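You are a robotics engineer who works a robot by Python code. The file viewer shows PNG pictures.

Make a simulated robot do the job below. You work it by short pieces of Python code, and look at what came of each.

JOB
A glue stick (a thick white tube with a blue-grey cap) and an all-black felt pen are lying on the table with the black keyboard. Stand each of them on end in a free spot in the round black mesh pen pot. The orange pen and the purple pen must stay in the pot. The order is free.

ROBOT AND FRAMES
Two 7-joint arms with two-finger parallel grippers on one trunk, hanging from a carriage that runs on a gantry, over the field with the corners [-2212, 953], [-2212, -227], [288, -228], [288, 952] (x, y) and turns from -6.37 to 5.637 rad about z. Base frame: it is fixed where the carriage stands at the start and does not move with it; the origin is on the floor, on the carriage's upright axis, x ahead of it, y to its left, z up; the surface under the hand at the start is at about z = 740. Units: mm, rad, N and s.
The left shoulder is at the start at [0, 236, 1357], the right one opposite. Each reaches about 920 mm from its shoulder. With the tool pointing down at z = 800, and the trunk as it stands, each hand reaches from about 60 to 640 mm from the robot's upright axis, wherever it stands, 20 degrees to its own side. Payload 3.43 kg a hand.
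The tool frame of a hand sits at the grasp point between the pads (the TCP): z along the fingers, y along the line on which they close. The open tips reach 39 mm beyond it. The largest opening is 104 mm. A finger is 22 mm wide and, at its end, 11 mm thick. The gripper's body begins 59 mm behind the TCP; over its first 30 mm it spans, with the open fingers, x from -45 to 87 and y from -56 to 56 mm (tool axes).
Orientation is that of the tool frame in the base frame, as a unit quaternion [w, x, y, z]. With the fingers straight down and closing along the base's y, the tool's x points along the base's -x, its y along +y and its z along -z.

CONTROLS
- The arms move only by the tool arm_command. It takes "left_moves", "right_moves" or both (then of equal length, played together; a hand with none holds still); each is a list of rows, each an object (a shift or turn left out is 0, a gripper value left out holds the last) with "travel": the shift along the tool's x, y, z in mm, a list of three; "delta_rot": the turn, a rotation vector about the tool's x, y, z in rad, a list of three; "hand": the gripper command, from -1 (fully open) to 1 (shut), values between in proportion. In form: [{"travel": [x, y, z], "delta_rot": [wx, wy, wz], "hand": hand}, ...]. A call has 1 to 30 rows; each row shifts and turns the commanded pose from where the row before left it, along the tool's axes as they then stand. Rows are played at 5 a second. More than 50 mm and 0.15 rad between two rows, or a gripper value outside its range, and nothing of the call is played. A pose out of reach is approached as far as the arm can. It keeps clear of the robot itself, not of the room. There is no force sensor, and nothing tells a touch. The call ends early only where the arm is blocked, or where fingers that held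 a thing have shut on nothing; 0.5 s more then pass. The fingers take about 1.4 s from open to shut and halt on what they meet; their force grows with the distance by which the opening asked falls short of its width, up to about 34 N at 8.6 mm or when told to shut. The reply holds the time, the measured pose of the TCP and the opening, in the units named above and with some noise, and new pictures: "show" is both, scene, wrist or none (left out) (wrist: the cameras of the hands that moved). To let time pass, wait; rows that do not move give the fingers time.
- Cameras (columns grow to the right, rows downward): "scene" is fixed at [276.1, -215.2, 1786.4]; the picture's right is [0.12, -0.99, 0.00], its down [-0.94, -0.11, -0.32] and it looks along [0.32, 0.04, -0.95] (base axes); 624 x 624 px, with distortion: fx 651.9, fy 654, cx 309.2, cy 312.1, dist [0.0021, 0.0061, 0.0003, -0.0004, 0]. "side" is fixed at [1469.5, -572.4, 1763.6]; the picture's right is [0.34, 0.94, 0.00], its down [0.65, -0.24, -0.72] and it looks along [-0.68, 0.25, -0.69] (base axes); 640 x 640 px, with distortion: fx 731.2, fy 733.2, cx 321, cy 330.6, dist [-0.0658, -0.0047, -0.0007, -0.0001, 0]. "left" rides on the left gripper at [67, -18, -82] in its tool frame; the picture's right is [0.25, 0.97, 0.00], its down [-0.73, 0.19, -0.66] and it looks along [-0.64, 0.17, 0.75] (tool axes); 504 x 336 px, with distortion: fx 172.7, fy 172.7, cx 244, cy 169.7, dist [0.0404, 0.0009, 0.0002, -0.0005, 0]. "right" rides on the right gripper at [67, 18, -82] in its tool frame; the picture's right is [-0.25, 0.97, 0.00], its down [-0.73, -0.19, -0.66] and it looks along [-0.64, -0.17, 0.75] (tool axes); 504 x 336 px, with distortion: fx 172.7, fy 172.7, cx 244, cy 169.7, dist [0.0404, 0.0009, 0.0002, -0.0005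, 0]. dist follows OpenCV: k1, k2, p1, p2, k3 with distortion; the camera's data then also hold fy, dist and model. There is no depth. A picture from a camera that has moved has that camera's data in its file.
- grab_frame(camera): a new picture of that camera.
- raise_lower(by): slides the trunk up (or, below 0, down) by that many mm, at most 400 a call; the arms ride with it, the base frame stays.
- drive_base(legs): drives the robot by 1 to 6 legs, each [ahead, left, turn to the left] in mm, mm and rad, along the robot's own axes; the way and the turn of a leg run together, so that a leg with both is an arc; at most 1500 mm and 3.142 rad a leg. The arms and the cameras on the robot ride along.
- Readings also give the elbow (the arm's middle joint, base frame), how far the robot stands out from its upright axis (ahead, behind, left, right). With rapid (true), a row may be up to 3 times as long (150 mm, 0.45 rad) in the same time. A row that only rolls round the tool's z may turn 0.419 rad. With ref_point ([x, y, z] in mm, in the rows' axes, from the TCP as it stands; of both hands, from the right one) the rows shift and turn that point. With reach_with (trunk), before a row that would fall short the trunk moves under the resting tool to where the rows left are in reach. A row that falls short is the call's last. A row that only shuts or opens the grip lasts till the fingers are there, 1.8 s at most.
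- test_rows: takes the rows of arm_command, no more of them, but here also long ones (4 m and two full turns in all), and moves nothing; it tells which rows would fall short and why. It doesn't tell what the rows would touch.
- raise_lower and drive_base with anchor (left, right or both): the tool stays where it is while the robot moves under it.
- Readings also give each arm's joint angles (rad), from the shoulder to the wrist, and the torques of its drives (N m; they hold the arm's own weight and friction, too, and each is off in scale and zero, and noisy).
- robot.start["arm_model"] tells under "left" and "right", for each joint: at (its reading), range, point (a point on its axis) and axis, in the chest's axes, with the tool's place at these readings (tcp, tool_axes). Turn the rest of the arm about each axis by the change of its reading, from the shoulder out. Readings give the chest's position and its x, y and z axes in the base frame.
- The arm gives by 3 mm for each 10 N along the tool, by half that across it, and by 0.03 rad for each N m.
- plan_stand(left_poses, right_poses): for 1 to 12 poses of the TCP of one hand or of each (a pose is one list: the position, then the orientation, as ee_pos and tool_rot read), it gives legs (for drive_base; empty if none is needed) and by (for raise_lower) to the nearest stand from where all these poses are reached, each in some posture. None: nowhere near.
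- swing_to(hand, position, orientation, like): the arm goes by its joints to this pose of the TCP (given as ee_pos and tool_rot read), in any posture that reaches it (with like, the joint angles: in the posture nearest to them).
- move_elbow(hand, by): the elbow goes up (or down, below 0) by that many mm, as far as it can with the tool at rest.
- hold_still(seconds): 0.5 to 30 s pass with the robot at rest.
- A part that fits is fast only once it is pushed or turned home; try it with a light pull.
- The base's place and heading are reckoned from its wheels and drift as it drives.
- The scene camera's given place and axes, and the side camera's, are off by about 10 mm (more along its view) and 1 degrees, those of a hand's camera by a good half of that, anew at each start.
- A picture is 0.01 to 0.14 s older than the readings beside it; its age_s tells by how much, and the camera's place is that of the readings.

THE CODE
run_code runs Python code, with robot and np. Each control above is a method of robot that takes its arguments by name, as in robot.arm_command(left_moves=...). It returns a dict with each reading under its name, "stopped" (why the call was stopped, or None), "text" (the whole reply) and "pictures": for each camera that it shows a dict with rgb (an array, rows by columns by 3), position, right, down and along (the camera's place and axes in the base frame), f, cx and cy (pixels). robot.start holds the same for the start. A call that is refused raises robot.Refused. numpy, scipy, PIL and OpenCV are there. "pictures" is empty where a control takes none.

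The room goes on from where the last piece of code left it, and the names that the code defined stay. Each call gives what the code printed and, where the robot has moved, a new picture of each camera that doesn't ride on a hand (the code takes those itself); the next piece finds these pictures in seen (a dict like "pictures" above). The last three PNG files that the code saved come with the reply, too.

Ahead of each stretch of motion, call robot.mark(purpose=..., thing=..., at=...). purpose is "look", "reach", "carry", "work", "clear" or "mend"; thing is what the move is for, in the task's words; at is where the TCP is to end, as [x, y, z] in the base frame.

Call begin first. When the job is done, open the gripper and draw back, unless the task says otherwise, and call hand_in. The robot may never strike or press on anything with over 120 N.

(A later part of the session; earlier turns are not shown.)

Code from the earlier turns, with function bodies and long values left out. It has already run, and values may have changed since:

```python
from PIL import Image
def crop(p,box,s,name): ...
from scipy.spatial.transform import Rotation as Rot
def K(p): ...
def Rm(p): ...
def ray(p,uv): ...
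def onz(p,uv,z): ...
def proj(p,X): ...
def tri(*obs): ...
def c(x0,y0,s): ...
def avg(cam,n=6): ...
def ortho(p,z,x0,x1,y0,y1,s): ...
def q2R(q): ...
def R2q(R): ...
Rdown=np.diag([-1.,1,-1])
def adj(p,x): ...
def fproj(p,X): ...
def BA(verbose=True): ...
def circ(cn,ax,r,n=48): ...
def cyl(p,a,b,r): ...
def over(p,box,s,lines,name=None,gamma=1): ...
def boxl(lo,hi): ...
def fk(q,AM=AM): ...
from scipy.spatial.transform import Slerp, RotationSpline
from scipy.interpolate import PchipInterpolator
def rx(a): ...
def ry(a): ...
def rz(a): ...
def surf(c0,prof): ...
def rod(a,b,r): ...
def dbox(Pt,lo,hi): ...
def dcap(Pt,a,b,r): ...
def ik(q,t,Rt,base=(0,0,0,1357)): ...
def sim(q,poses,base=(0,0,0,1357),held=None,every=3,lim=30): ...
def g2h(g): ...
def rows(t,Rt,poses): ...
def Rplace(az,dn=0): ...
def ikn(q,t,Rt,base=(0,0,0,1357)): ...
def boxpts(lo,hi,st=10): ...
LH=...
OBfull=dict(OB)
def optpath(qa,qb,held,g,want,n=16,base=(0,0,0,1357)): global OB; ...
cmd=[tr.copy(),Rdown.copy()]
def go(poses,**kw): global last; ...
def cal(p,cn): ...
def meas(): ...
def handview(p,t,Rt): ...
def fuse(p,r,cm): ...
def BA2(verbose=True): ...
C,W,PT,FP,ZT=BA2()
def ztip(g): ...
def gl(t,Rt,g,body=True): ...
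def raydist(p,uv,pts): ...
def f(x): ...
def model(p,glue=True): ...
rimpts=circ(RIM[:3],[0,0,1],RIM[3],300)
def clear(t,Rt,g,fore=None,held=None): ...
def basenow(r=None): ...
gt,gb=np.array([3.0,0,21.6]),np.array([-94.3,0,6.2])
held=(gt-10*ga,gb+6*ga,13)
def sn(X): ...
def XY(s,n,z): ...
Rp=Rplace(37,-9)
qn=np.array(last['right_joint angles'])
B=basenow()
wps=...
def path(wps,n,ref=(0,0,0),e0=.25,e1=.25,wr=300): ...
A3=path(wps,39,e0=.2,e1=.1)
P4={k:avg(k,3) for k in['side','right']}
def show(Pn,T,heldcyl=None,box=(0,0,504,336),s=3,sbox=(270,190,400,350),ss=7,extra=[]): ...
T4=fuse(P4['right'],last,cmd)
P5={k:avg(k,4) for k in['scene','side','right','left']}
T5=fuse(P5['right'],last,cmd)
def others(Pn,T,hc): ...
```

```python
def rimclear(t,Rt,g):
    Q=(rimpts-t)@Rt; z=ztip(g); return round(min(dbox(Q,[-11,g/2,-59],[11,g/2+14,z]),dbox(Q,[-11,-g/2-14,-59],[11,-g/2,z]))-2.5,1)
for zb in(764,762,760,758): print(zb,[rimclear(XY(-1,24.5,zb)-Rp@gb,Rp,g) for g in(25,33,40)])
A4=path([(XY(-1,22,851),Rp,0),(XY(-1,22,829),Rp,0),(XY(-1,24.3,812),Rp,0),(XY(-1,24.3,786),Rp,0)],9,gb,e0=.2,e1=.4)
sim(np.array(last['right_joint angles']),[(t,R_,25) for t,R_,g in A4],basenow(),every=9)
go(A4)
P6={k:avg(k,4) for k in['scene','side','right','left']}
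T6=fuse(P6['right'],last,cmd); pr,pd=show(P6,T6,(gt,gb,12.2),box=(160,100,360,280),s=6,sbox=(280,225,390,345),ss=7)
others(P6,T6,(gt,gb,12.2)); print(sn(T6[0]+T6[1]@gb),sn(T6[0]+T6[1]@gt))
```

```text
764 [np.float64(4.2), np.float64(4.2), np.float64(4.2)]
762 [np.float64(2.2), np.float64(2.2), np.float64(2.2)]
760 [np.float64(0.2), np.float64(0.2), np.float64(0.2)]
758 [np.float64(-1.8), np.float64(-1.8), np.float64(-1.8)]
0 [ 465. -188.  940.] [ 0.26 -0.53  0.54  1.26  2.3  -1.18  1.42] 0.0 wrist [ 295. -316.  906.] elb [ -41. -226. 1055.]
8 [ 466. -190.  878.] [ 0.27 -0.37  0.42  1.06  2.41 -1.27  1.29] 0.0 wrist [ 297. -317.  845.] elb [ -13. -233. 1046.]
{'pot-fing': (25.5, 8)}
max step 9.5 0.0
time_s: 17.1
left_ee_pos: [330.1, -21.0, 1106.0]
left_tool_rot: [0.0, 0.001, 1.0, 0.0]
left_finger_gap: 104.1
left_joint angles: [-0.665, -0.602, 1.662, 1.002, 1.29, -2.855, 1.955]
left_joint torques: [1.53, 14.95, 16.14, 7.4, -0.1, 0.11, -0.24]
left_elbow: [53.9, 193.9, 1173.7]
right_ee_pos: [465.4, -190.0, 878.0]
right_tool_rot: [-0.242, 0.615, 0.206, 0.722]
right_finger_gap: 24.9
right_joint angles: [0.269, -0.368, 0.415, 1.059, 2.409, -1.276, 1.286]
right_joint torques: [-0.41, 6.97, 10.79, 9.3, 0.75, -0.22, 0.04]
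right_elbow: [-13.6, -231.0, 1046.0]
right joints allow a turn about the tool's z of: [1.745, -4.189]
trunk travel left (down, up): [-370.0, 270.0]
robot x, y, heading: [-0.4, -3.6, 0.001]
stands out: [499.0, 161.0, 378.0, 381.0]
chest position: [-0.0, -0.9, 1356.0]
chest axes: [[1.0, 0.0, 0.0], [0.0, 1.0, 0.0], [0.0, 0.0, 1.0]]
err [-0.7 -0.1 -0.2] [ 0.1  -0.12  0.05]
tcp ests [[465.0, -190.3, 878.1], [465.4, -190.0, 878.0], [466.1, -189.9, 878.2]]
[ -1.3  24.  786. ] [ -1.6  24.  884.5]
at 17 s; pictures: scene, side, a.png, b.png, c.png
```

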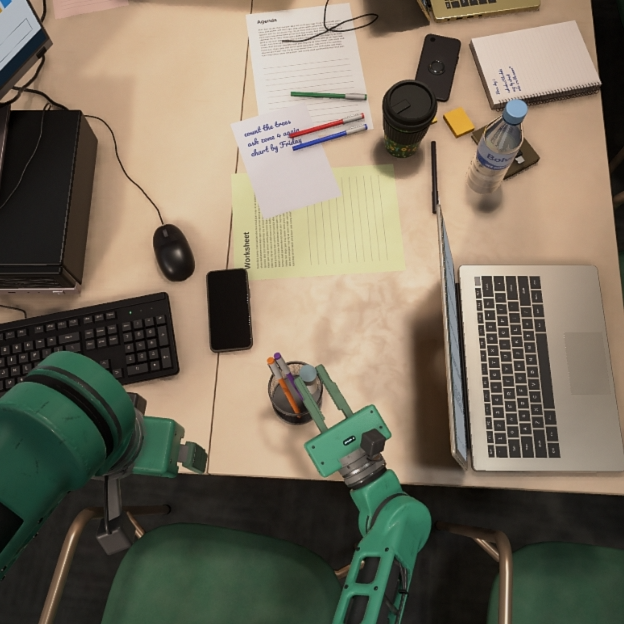

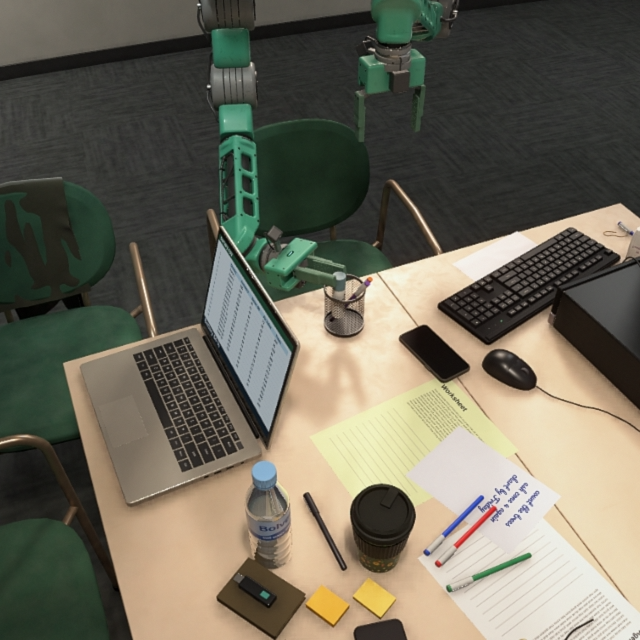

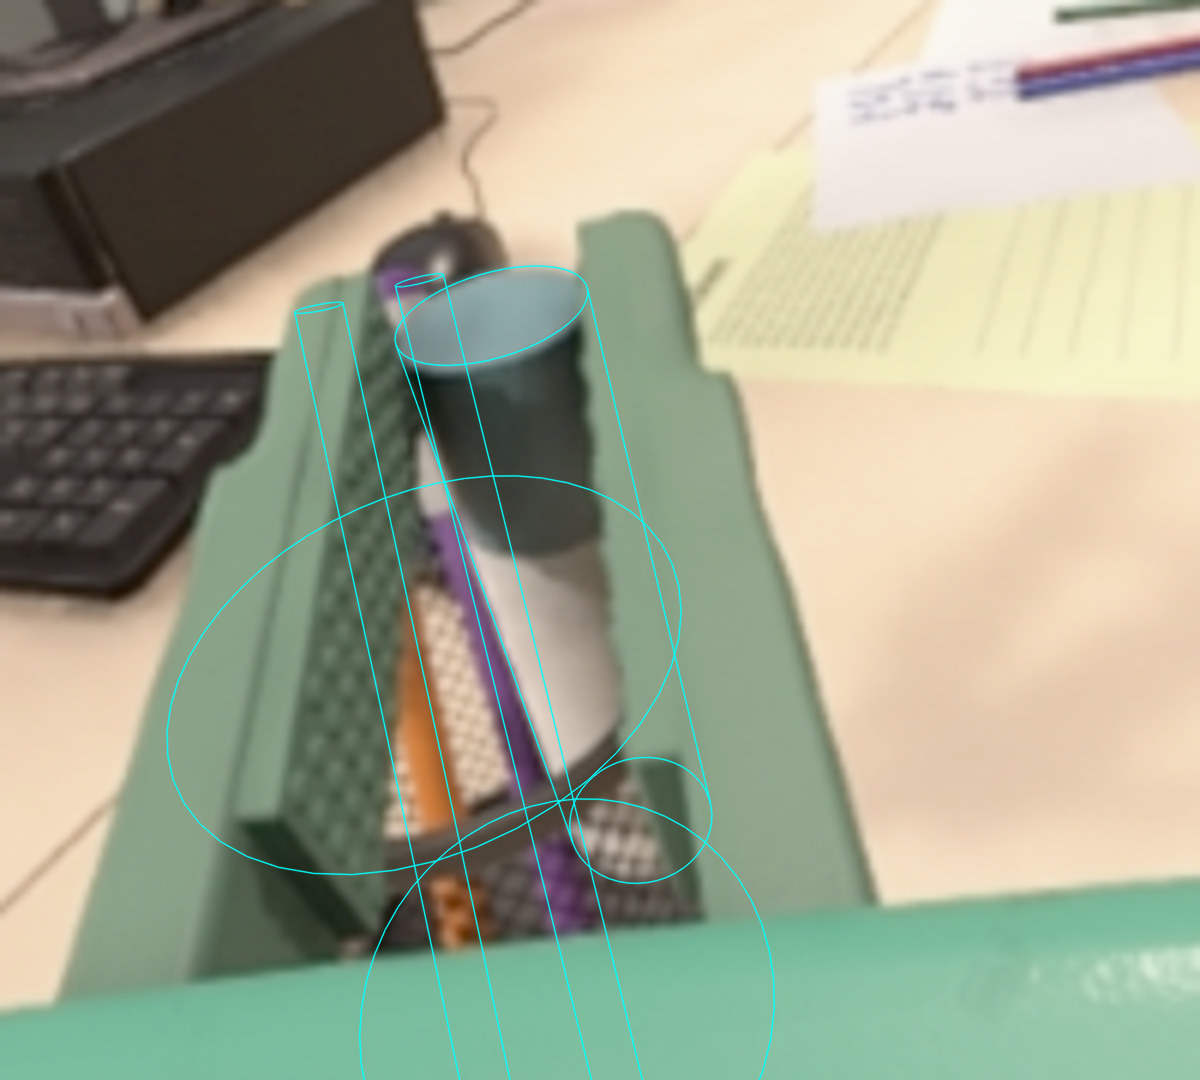

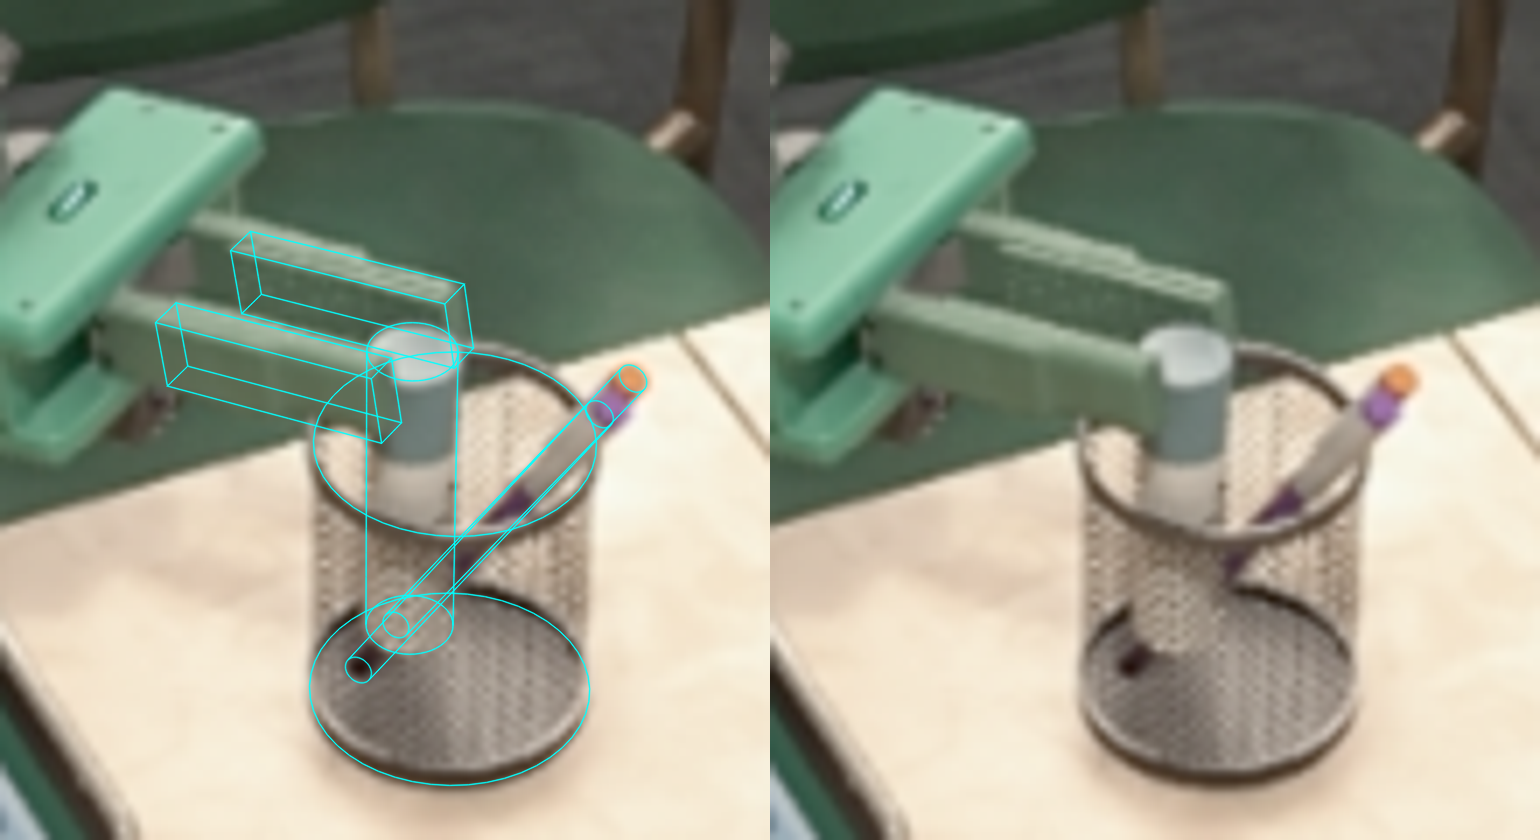

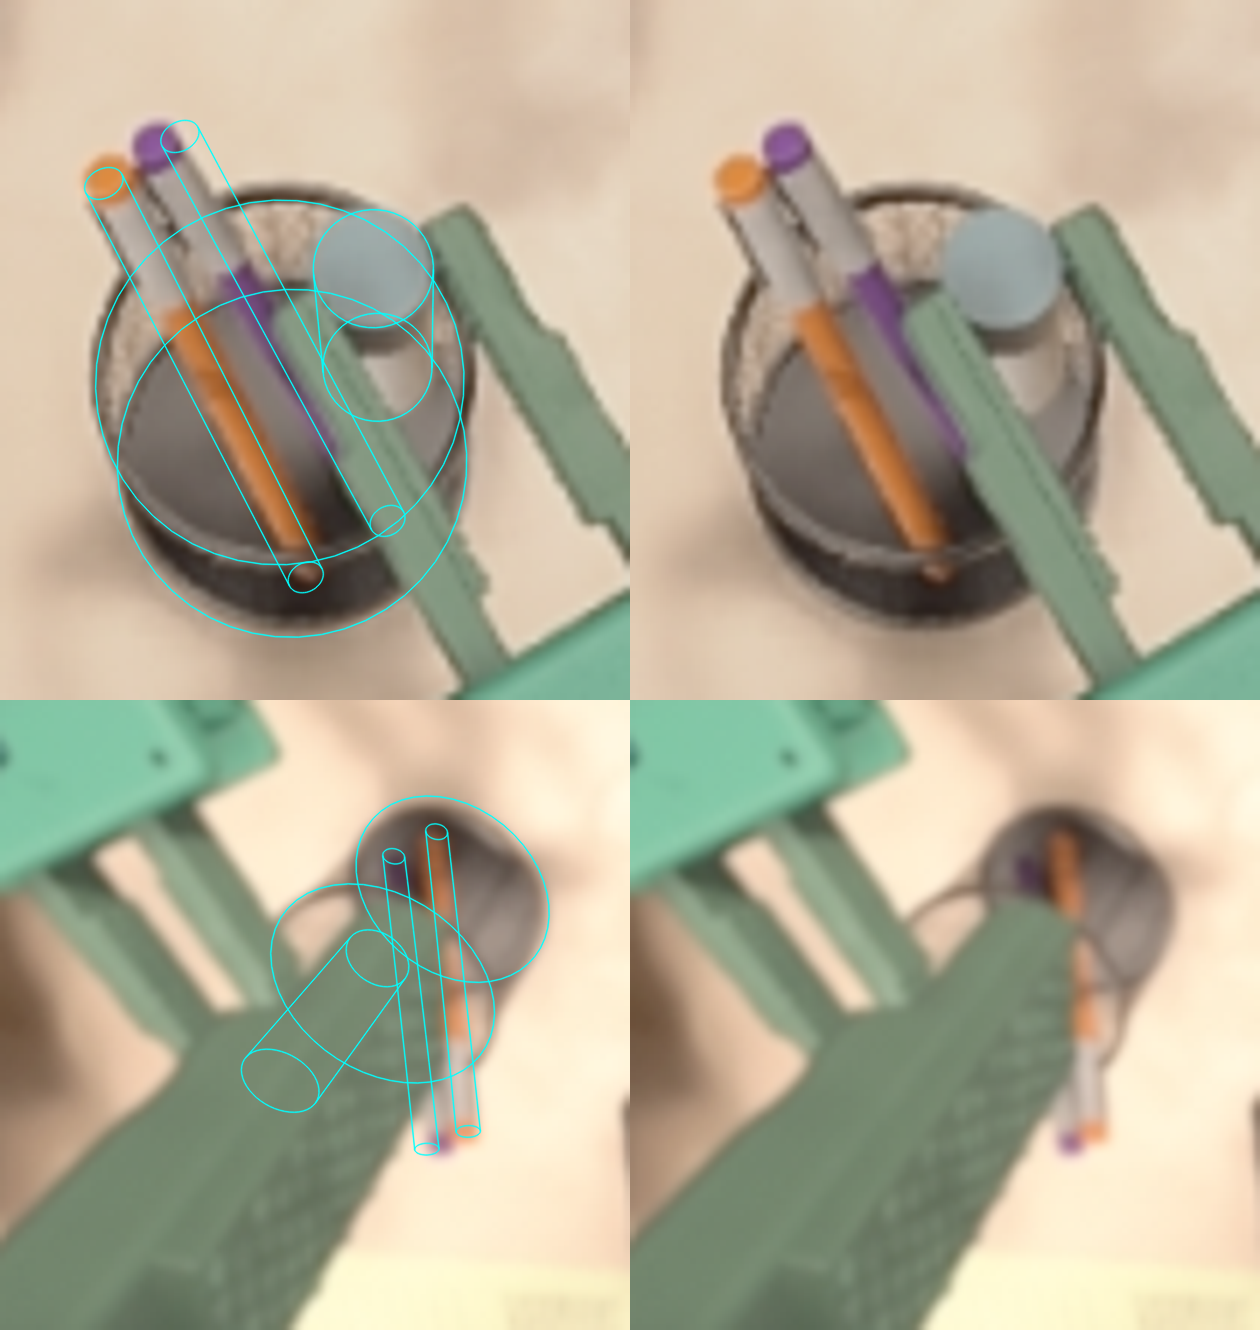

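```python
A5=path([(XY(-1,24.3,786),Rp,0),(XY(-1,24.0,761.5),Rp,0)],4,gb,e0=.2,e1=.5)
go(A5)
assert last['stopped'] is None and abs(last['right_ee_pos'][2]-cmd[0][2])<2
P7={k:avg(k,2) for k in['side','right']}
robot.mark(purpose='clear',thing='glue stick',at=cmd[0].round().tolist())
go([(cmd[0],cmd[1],33)])
P8={k:avg(k,4) for k in['scene','side','right','left']}
T8=fuse(P8['right'],last,cmd)
Image.fromarray(np.hstack([over(p['right'],(160,70,360,280),4,[],gamma=.7) for p in(P7,P8)])).save('a.png')
Image.fromarray(np.hstack([over(p['side'],(290,245,390,345),7,[],gamma=.7) for p in(P7,P8)])).save('b.png')
others(P8,T8,None)
```

```text
max step 8.4 0.0
time_s: 18.2
left_ee_pos: [330.1, -21.0, 1106.0]
left_tool_rot: [0.0, 0.001, 1.0, 0.0]
left_finger_gap: 104.1
left_joint angles: [-0.665, -0.602, 1.662, 1.002, 1.29, -2.855, 1.955]
left_joint torques: [1.59, 15.17, 16.08, 7.45, -0.14, 0.1, -0.25]
left_elbow: [53.9, 193.9, 1173.7]
right_ee_pos: [464.7, -189.1, 853.4]
right_tool_rot: [-0.242, 0.615, 0.205, 0.722]
right_finger_gap: 24.9
right_joint angles: [0.269, -0.293, 0.36, 0.97, 2.454, -1.316, 1.232]
right_joint torques: [-0.14, 6.95, 10.4, 8.99, 0.69, -0.19, 0.03]
right_elbow: [1.4, -234.2, 1044.1]
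right joints allow a turn about the tool's z of: [1.745, -4.189]
trunk travel left (down, up): [-370.0, 270.0]
robot x, y, heading: [-0.4, -3.6, 0.001]
stands out: [499.0, 161.0, 378.0, 380.0]
chest position: [-0.0, -0.9, 1356.0]
chest axes: [[1.0, 0.0, 0.0], [0.0, 1.0, 0.0], [0.0, 0.0, 1.0]]
err [-1.2  0.6 -0.3] [ 0.18 -0.09 -0.02]
max step 0.0 0.0
time_s: 19.1
left_ee_pos: [330.1, -21.0, 1106.0]
left_tool_rot: [0.0, 0.001, 1.0, 0.0]
left_finger_gap: 104.1
left_joint angles: [-0.663, -0.602, 1.662, 1.002, 1.29, -2.855, 1.955]
left_joint torques: [1.62, 15.07, 16.01, 7.48, -0.15, 0.1, -0.25]
left_elbow: [53.9, 193.9, 1173.7]
right_ee_pos: [464.8, -189.2, 853.4]
right_tool_rot: [-0.242, 0.616, 0.206, 0.721]
right_finger_gap: 32.6
right_joint angles: [0.269, -0.295, 0.361, 0.972, 2.452, -1.316, 1.234]
right_joint torques: [-0.56, 7.52, 10.07, 8.56, 0.75, -0.3, -0.01]
right_elbow: [1.4, -234.2, 1044.1]
right joints allow a turn about the tool's z of: [1.745, -4.189]
trunk travel left (down, up): [-370.0, 270.0]
robot x, y, heading: [-0.4, -3.6, 0.001]
stands out: [503.0, 161.0, 378.0, 380.0]
chest position: [-0.0, -0.9, 1356.0]
chest axes: [[1.0, 0.0, 0.0], [0.0, 1.0, 0.0], [0.0, 0.0, 1.0]]
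err [-1.1  0.5 -0.3] [0.05 0.04 0.05]
tcp ests [[464.4, -189.7, 852.1], [464.8, -189.2, 853.4], [465.9, -189.7, 853.7]]
at 19 s; pictures: scene, side, a.png, b.png, c.png
```

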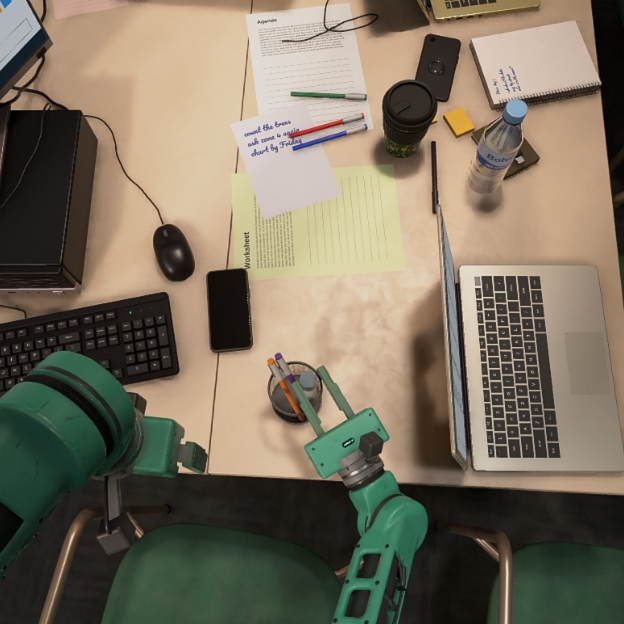

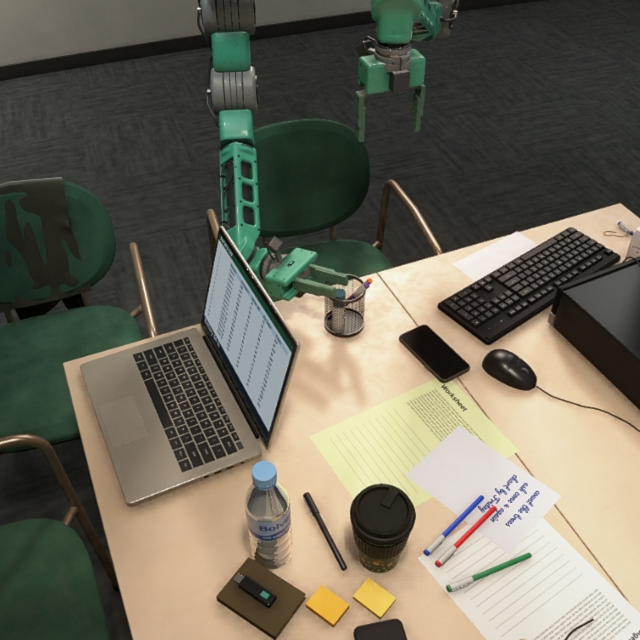

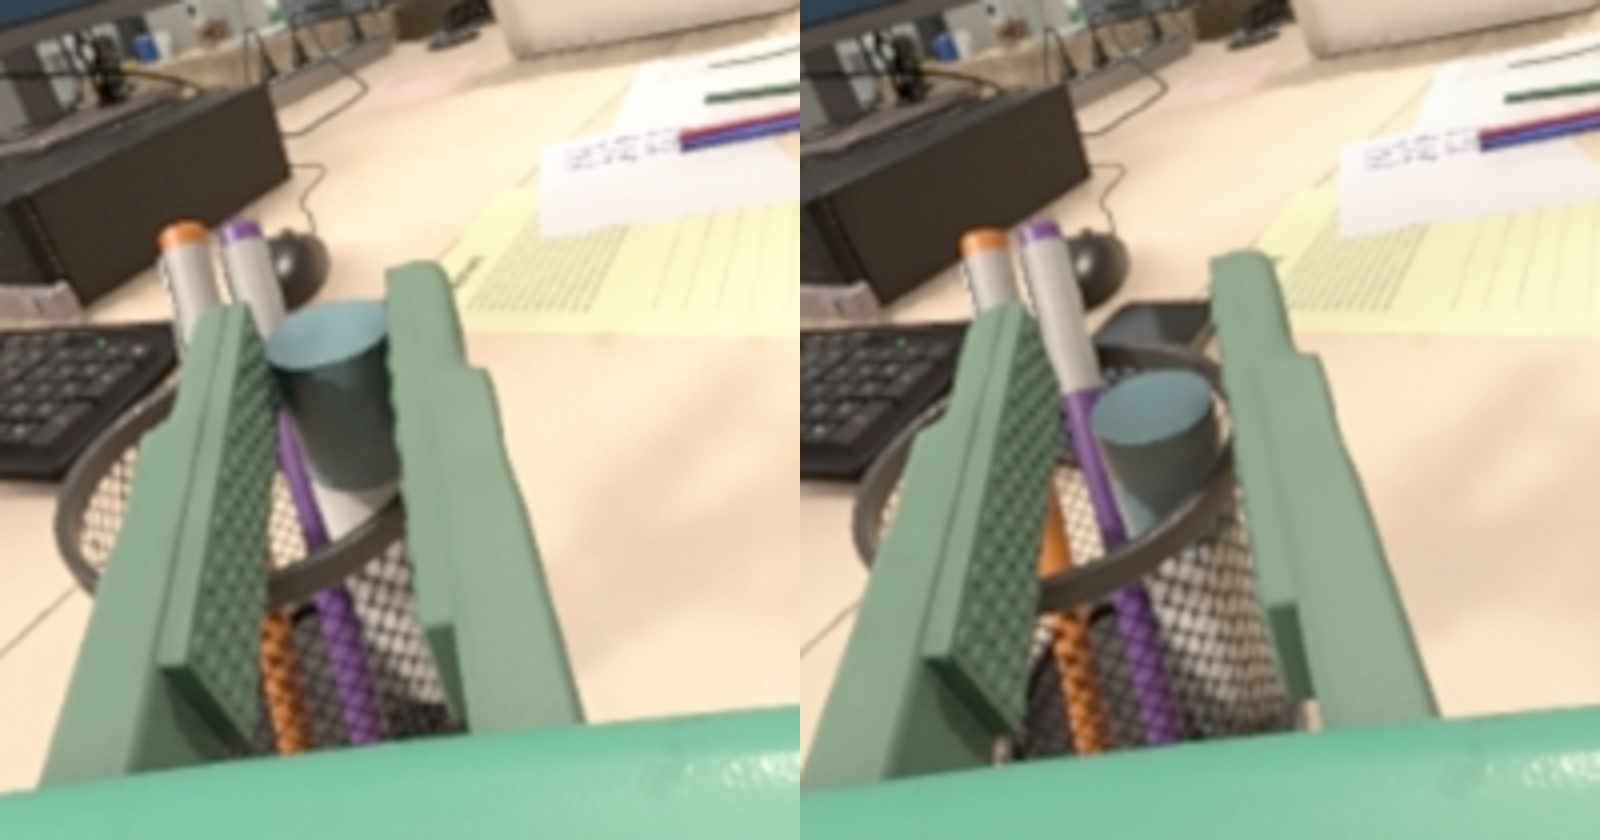

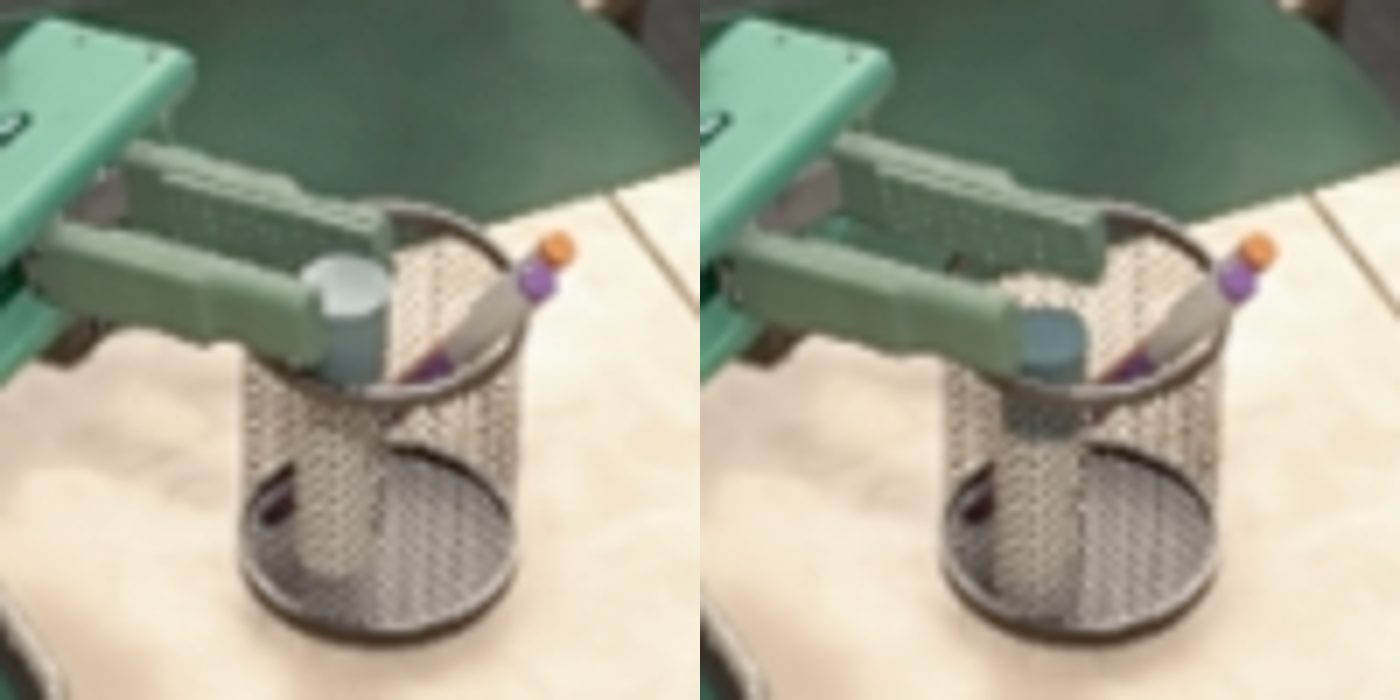

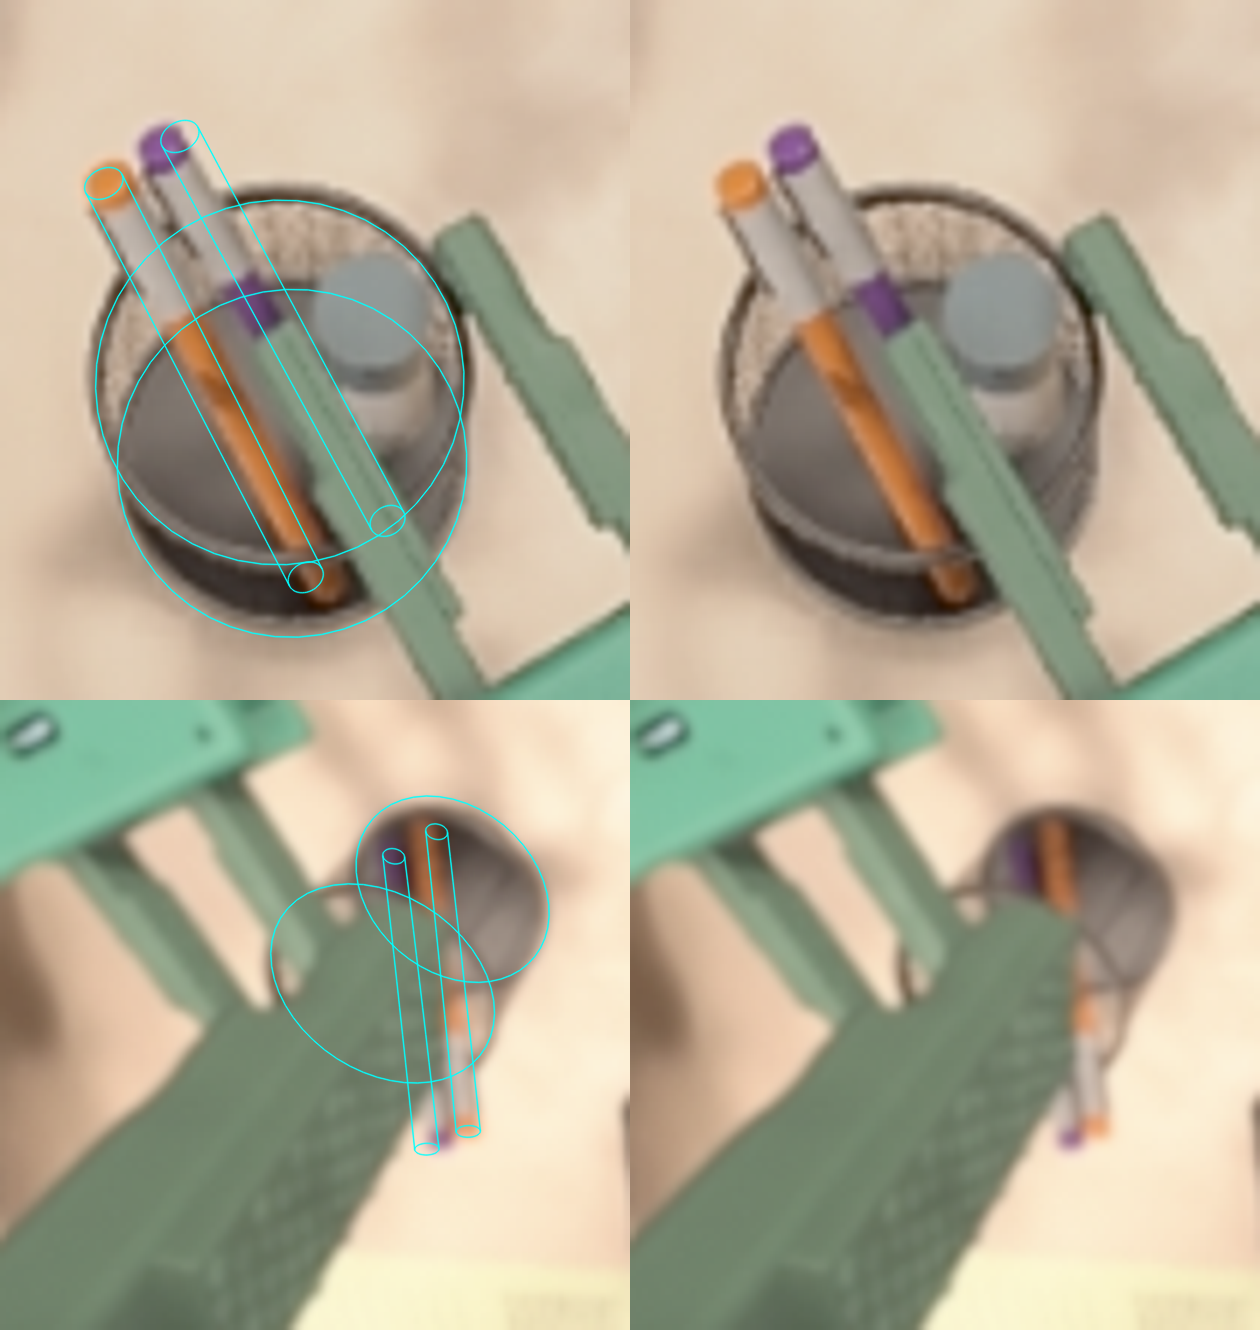

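```python
pa,pf=np.array([825.4,-365.1,745.3]),np.array([970.7,-355.4,745.0]); pdv=(pf-pa)/np.linalg.norm(pf-pa); pyaw=np.degrees(np.arctan2(pdv[1],pdv[0])); print(pyaw)
la,lb,lc=np.array([377,-369,979.]),np.array([721,-333.5,979.]),np.array([384,-435,754.])
OBfull['lid']=np.array([la+(lb-la)*u+(lc-la)*v+[0,2,0] for u in np.linspace(0,1,70) for v in np.linspace(0,1,46)])
OBfull['bottle']=surf([903.5,-447.6],[(742,34),(885,34),(932,15),(936,17),(954,17)]); OBfull['cup']=surf([963.2,-296.7],[(742,30),(849,44),(852,47),(868,46)])
OBfull.pop('lefthand'); OB=dict(OBfull)
Rq=rz(pyaw)@Rdown; tq=pa+11*pdv+[0,0,18.5]
print(robot.plan_stand(right_poses=[[*tq,*R2q(Rq)]])['text']); print(robot.plan_stand(right_poses=[[980,-600,770,*R2q(Rq)]])['text'])
for b in[(280,-220,0,1390),(280,-220,.35,1450),(280,-220,.5,1480),(280,-220,.6,1500),(280,-150,.5,1480),(280,-30,.5,1475),(280,-30,.7,1500)]:
  for dz in(0,-30):
    bb=(*b[:3],b[3]+dz); q,e,pts=ikn(np.array([.3,.3,.3,.5,.3,-1.2,.3]),tq,Rq,bb); cl=clear(tq,Rq,22,(pts[4],pts[5]))
    print(bb,q.round(2),round(e,1),round(np.linalg.norm(pts[5]-pts[1])),{k:round(v) for k,v in cl.items() if v<50})
pd=cal(P8['side'],'side'); ps=cal(P8['scene'],'scene')
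def m2(p): return cyl(p,pa,pf,4.3)+cyl(p,[903.5,-447.6,742],[903.5,-447.6,885],33)+cyl(p,[903.5,-447.6,936],[903.5,-447.6,953],16)+[circ([963.2,-296.7,860],[0,0,1],46),np.array([la,lb,lb+lc-la,lc,la])]
over(pd,(190,210,430,610),3,m2(pd)+gl(tq,Rq,22),'a.png',.7); over(ps,(370,70,550,300),5,m2(ps),'b.png',.7)
over(pd,(290,480,360,580),12,[],'c.png',.5)
```

```text
3.819309237666369
legs: [[287.9, -75.0, 0.0]]
by: -300.0
legs: [[287.8, -224.7, 0.0], [0.0, 0.0, 1.047]]
by: -300.0
(280, -220, 0, 1390) [-0.16  0.66  0.14  0.32  0.37 -1.32  0.47] 0.0 698 {'lid-cam': 18, 'lid-fore': 27, 'bottle-fing': 46, 'bottle-body': 14, 'bottle-wrist': 33, 'cup-body': 49}
(280, -220, 0, 1360) [-0.16  0.48  0.36  0.39  0.42 -1.47  0.52] 0.0 681 {'lid-cam': 18, 'lid-fore': 20, 'bottle-fing': 46, 'bottle-body': 14, 'bottle-wrist': 33, 'cup-body': 49}
(280, -220, 0.35, 1450) [ 0.19  0.25  0.35  0.5   0.36 -1.3   0.46] 0.0 674 {'lid-cam': 18, 'lid-fore': 28, 'bottle-fing': 46, 'bottle-body': 14, 'bottle-wrist': 33, 'cup-body': 49}
(280, -220, 0.35, 1420) [ 0.19  0.13  0.47  0.61  0.41 -1.43  0.5 ] 0.0 654 {'lid-cam': 18, 'lid-fore': 22, 'bottle-fing': 46, 'bottle-body': 14, 'bottle-wrist': 33, 'cup-body': 49}
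(280, -220, 0.5, 1480) [ 0.36  0.17  0.34  0.54  0.34 -1.24  0.42] 0.0 672 {'lid-cam': 18, 'lid-fore': 31, 'bottle-fing': 46, 'bottle-body': 14, 'bottle-wrist': 33, 'cup-body': 49}
(280, -220, 0.5, 1450) [ 0.36  0.05  0.45  0.66  0.39 -1.36  0.46] 0.0 650 {'lid-cam': 18, 'lid-fore': 23, 'bottle-fing': 46, 'bottle-body': 14, 'bottle-wrist': 33, 'cup-body': 49}
(280, -220, 0.6, 1500) [ 0.48  0.14  0.31  0.55  0.32 -1.18  0.38] 0.0 674 {'lid-cam': 18, 'lid-fore': 33, 'bottle-fing': 46, 'bottle-body': 14, 'bottle-wrist': 33, 'cup-body': 49}
(280, -220, 0.6, 1470) [ 0.48  0.01  0.43  0.67  0.37 -1.31  0.42] 0.0 651 {'lid-cam': 18, 'lid-fore': 25, 'bottle-fing': 46, 'bottle-body': 14, 'bottle-wrist': 33, 'cup-body': 49}
(280, -150, 0.5, 1480) [ 0.52  0.15  0.34  0.57  0.35 -1.25  0.26] 0.0 670 {'lid-cam': 18, 'lid-fore': 22, 'bottle-fing': 46, 'bottle-body': 14, 'bottle-wrist': 33, 'cup-body': 49}
(280, -150, 0.5, 1450) [ 0.52  0.03  0.45  0.68  0.39 -1.37  0.31] 0.0 647 {'lid-cam': 18, 'lid-fore': 13, 'bottle-fing': 46, 'bottle-body': 14, 'bottle-wrist': 33, 'cup-body': 49}
(280, -30, 0.5, 1475) [ 0.78  0.24  0.29  0.52  0.34 -1.24 -0.  ] 0.0 678 {'lid-cam': 18, 'lid-fore': 17, 'bottle-fing': 46, 'bottle-body': 14, 'bottle-wrist': 33, 'cup-body': 49}
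(280, -30, 0.5, 1445) [ 0.78  0.11  0.41  0.64  0.39 -1.37  0.04] 0.0 656 {'lid-cam': 18, 'lid-fore': 5, 'bottle-fing': 46, 'bottle-body': 14, 'bottle-wrist': 33, 'cup-body': 49}
(280, -30, 0.7, 1500) [ 1.06  0.19  0.27  0.54  0.32 -1.17 -0.11] 0.0 678 {'lid-cam': 18, 'lid-fore': 23, 'bottle-fing': 46, 'bottle-body': 14, 'bottle-wrist': 33, 'cup-body': 49}
(280, -30, 0.7, 1470) [ 1.06  0.05  0.39  0.67  0.37 -1.31 -0.06] 0.0 655 {'lid-cam': 18, 'lid-fore': 11, 'bottle-fing': 46, 'bottle-body': 14, 'bottle-wrist': 33, 'cup-body': 49}
at 19 s; pictures: scene, side, a.png, b.png, c.png
```

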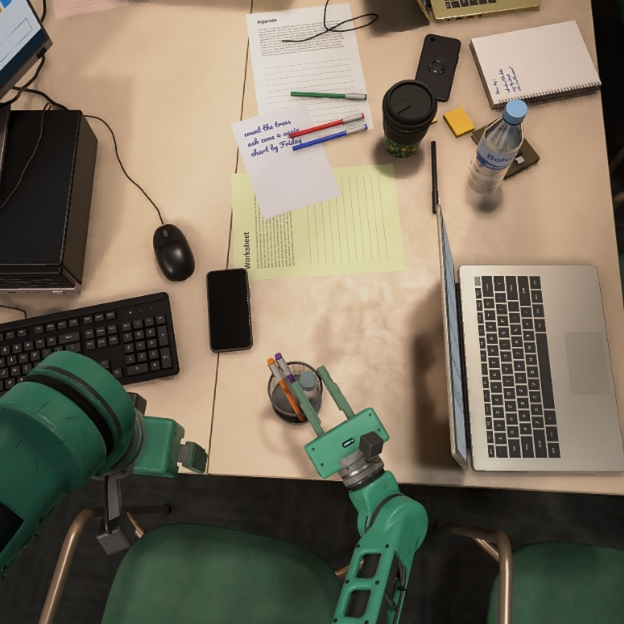

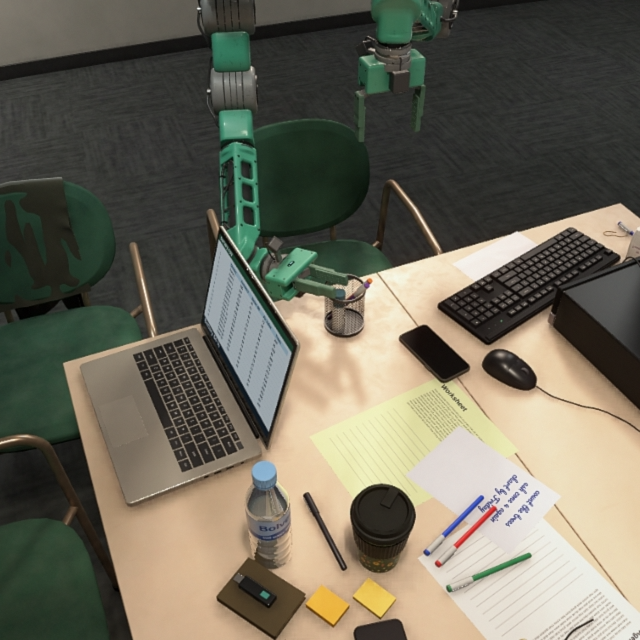

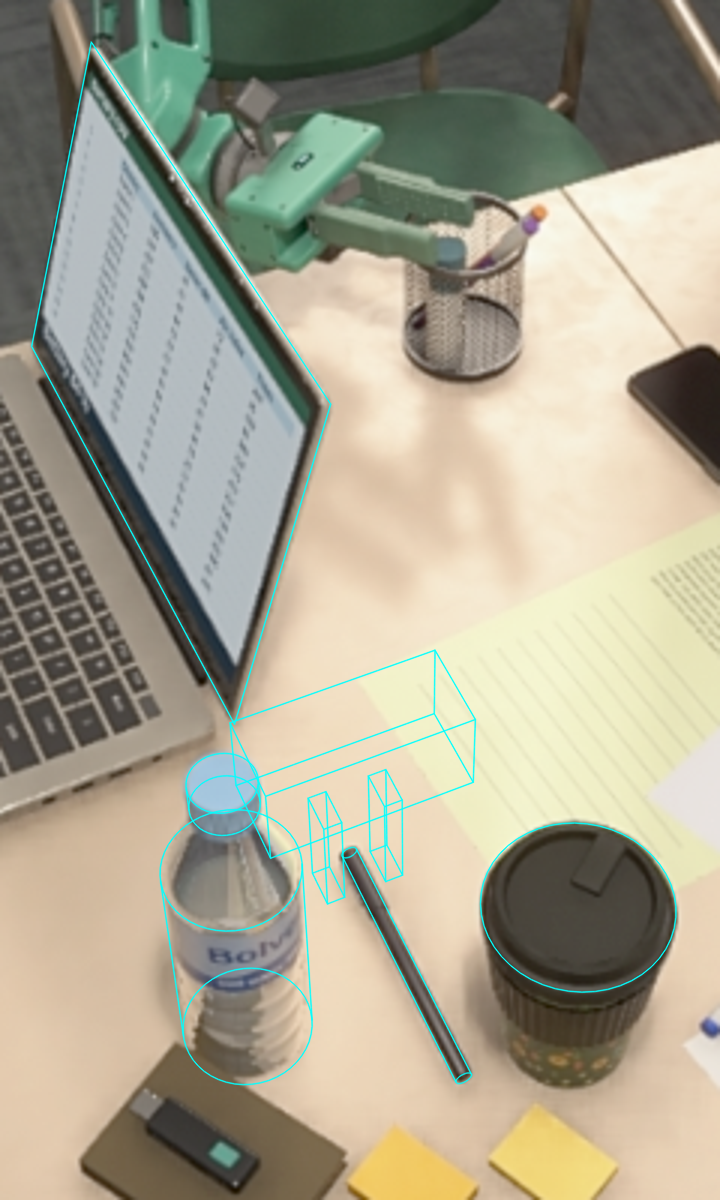

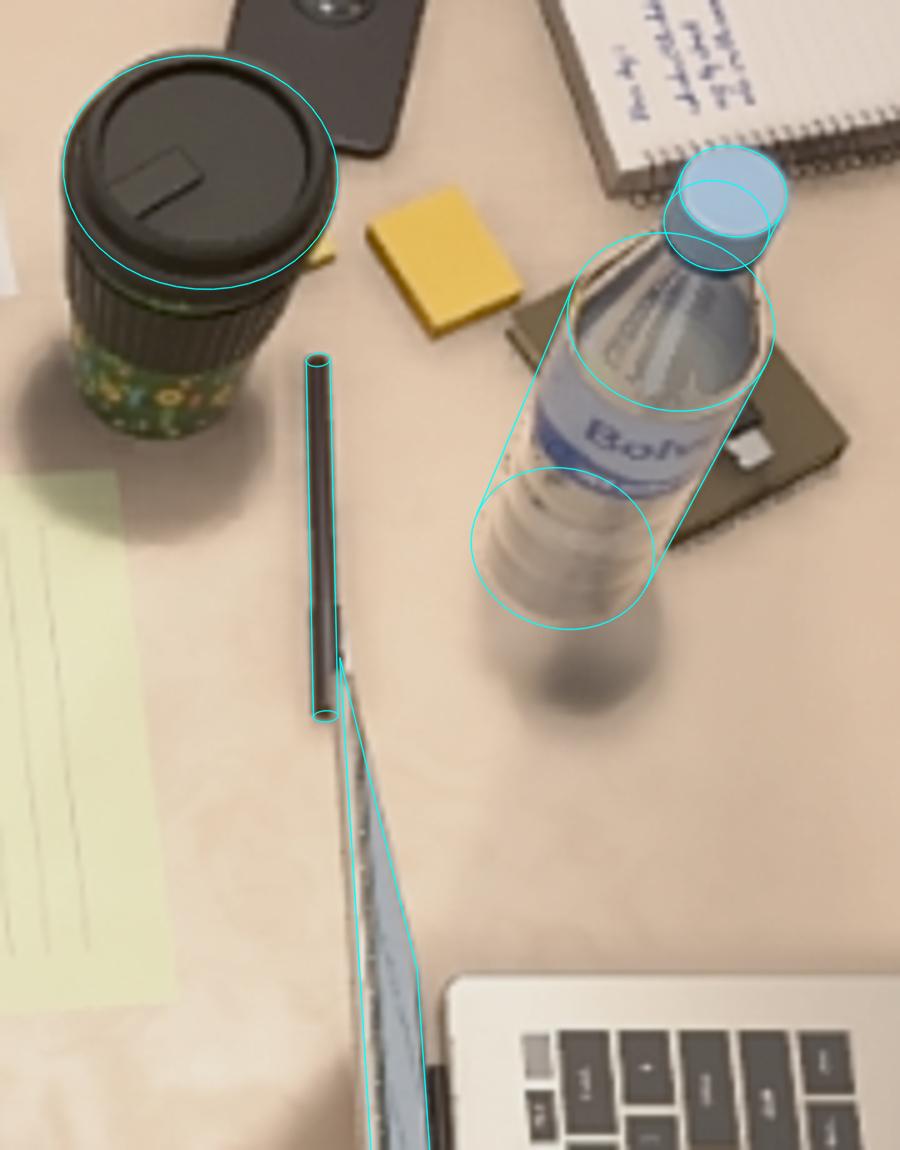

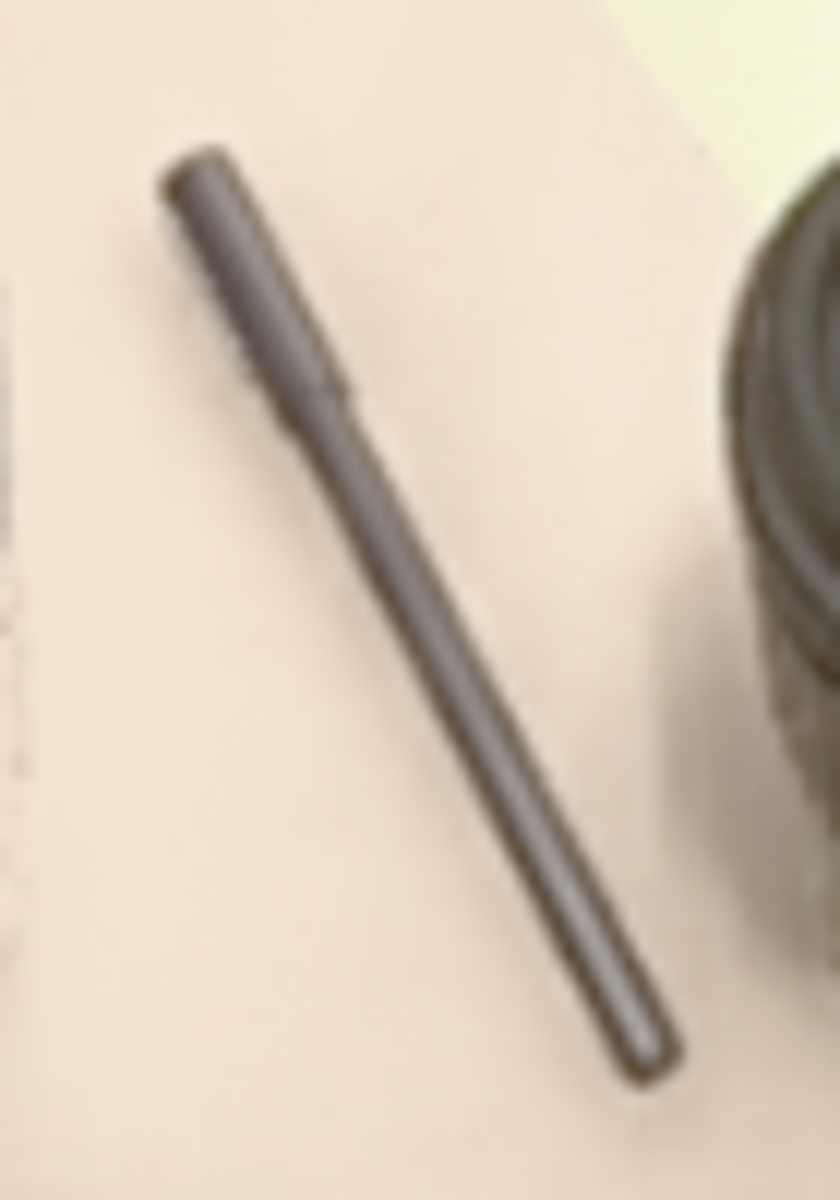

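```python
qn=np.array(last['right_joint angles']); B=basenow(); B2=(*B[:3],1490.)
BT=np.array([280,-220,0.5])
tpre=np.array([412,-365,1055.]); Rpre=rz(-np.degrees(BT[2]))@Rq
print('after drive',rz(np.degrees(BT[2]))@tpre+[*BT[:2],0])
ta=cmd[0]+[0,0,134]
qa,_,_=ikn(qn,ta,Rp,B2); qb,e,_=ikn(np.array([.3,-.5,.9,1.3,.7,-2.2,.3]),tpre,Rpre,B2); print(qa.round(2),qb.round(2),e)
Tn=path([(ta,Rp,33),((ta+tpre)/2+[10,20,20],Slerp([0,1],Rot.from_matrix([Rp,Rpre]))(0.5).as_matrix(),29),(tpre,Rpre,26)],24,e0=.12,e1=.12)
sim(qa,Tn,B2,lim=60); rows(ta,Rp,Tn)
for u in np.linspace(0,1,6):
    Rb=rz(np.degrees(BT[2]*u)); t=Rb@tpre+[*(BT[:2]*u),0]; print(t.round(0),{k:round(v) for k,v in clear(t,Rb@Rpre,26).items() if v<90})
```

```text
after drive [ 816.55433709 -342.79431319 1055.        ]
[ 0.26 -0.3   0.36  0.97  2.45 -1.31  1.23] [ 0.3  -0.43  1.03  1.17  0.79 -2.22  0.92] 1.3533250298119021e-09
0 [ 466. -191.  990.] [ 0.28 -0.3   0.37  0.98  2.41 -1.33  1.25] 0.0 wrist [ 299. -323.  959.] elb [   2. -237. 1177.]
3 [ 463. -204. 1006.] [ 0.39 -0.3   0.46  1.04  2.11 -1.52  1.4 ] 0.0 wrist [ 326. -369. 1010.] elb [  13. -242. 1182.]
6 [ 459. -222. 1023.] [ 0.44 -0.27  0.54  1.1   1.9  -1.76  1.5 ] 0.0 wrist [ 358. -405. 1073.] elb [  31. -252. 1188.]
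9 [ 453. -243. 1036.] [ 0.45 -0.24  0.61  1.13  1.76 -1.98  1.55] 0.0 wrist [ 385. -423. 1131.] elb [  49. -261. 1195.]
12 [ 446. -266. 1043.] [ 0.44 -0.21  0.66  1.16  1.63 -2.16  1.56] 0.0 wrist [ 405. -427. 1179.] elb [  63. -266. 1202.]
15 [ 438. -292. 1049.] [ 0.41 -0.2   0.7   1.21  1.5  -2.32  1.52] 0.0 wrist [ 419. -419. 1221.] elb [  73. -268. 1208.]
18 [ 428. -322. 1053.] [ 0.37 -0.19  0.7   1.29  1.3  -2.43  1.38] 0.0 wrist [ 425. -400. 1253.] elb [  74. -265. 1208.]
21 [ 416. -355. 1055.] [ 0.32 -0.21  0.63  1.43  1.01 -2.41  1.13] 0.0 wrist [ 417. -374. 1269.] elb [  64. -258. 1200.]
23 [ 412. -365. 1055.] [ 0.3  -0.22  0.6   1.48  0.89 -2.38  1.02] 0.0 wrist [ 412. -365. 1270.] elb [  58. -255. 1196.]
{'lid-fing': (44.0, 19), 'lid-body': (35.2, 3), 'lid-wrist': (-0.9, 3), 'lid-fore': (17.9, 3)}
max step 11.7 0.124
[ 412. -365. 1055.] {'lid-fing': 51}
[ 502. -366. 1055.] {'lid-fing': 51}
[ 588. -364. 1055.] {'lid-fing': 51}
[ 669. -359. 1055.] {'lid-fing': 51}
[ 746. -352. 1055.] {'lid-fing': 53}
[ 817. -343. 1055.] {}
at 19 s; pictures: none, as the robot has not moved
```

```python
WR=np.array([0,0,-214.5]); OBfull['lefthand']=LH+[0,0,134]; OB=dict(OBfull)
wa,wb=ta+Rp@WR,tpre+Rpre@WR; Rm_=Slerp([0,1],Rot.from_matrix([Rp,Rpre]))
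Tn=path([(wa,Rp,33),([308,-322,1045],Rm_(0.25).as_matrix(),31),([335,-335,1135],Rm_(0.5).as_matrix(),29),(wb,Rpre,26)],23,WR,e0=.12,e1=.12,wr=600)
sim(qa,Tn,B2,lim=70); rows(ta,Rp,Tn);
```

```text
0 [ 463. -185.  990.] [ 0.26 -0.31  0.37  0.99  2.42 -1.31  1.24] 0.0 wrist [ 297. -317.  959.] elb [  -2. -236. 1177.]
3 [ 440. -155. 1002.] [ 0.27 -0.42  0.47  1.14  2.12 -1.38  1.32] 0.0 wrist [ 302. -319. 1005.] elb [ -21. -231. 1183.]
6 [ 414. -141. 1009.] [ 0.27 -0.51  0.56  1.26  1.85 -1.52  1.4 ] 0.0 wrist [ 310. -323. 1057.] elb [ -31. -228. 1189.]
9 [ 393. -152. 1012.] [ 0.28 -0.54  0.63  1.35  1.64 -1.74  1.46] 0.0 wrist [ 326. -331. 1110.] elb [ -29. -228. 1194.]
12 [ 381. -183. 1014.] [ 0.29 -0.53  0.7   1.39  1.49 -1.96  1.48] 0.0 wrist [ 344. -339. 1157.] elb [ -17. -232. 1197.]
15 [ 378. -230. 1019.] [ 0.29 -0.48  0.74  1.41  1.34 -2.17  1.43] 0.0 wrist [ 364. -347. 1199.] elb [   2. -237. 1200.]
18 [ 387. -294. 1032.] [ 0.3  -0.4   0.75  1.41  1.15 -2.33  1.28] 0.0 wrist [ 387. -356. 1237.] elb [  27. -245. 1202.]
21 [ 409. -358. 1052.] [ 0.3  -0.28  0.7   1.42  0.9  -2.35  1.04] 0.0 wrist [ 410. -364. 1267.] elb [  53. -253. 1202.]
22 [ 412. -365. 1055.] [ 0.3  -0.26  0.69  1.42  0.87 -2.35  1.  ] 0.0 wrist [ 412. -365. 1270.] elb [  56. -254. 1202.]
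{'lid-fing': (38.6, 19), 'lid-body': (63.5, 0), 'lid-wrist': (38.2, 1), 'lid-fore': (50.2, 2)}
max step 27.1 0.126
at 19 s; pictures: none, as the robot has not moved
```

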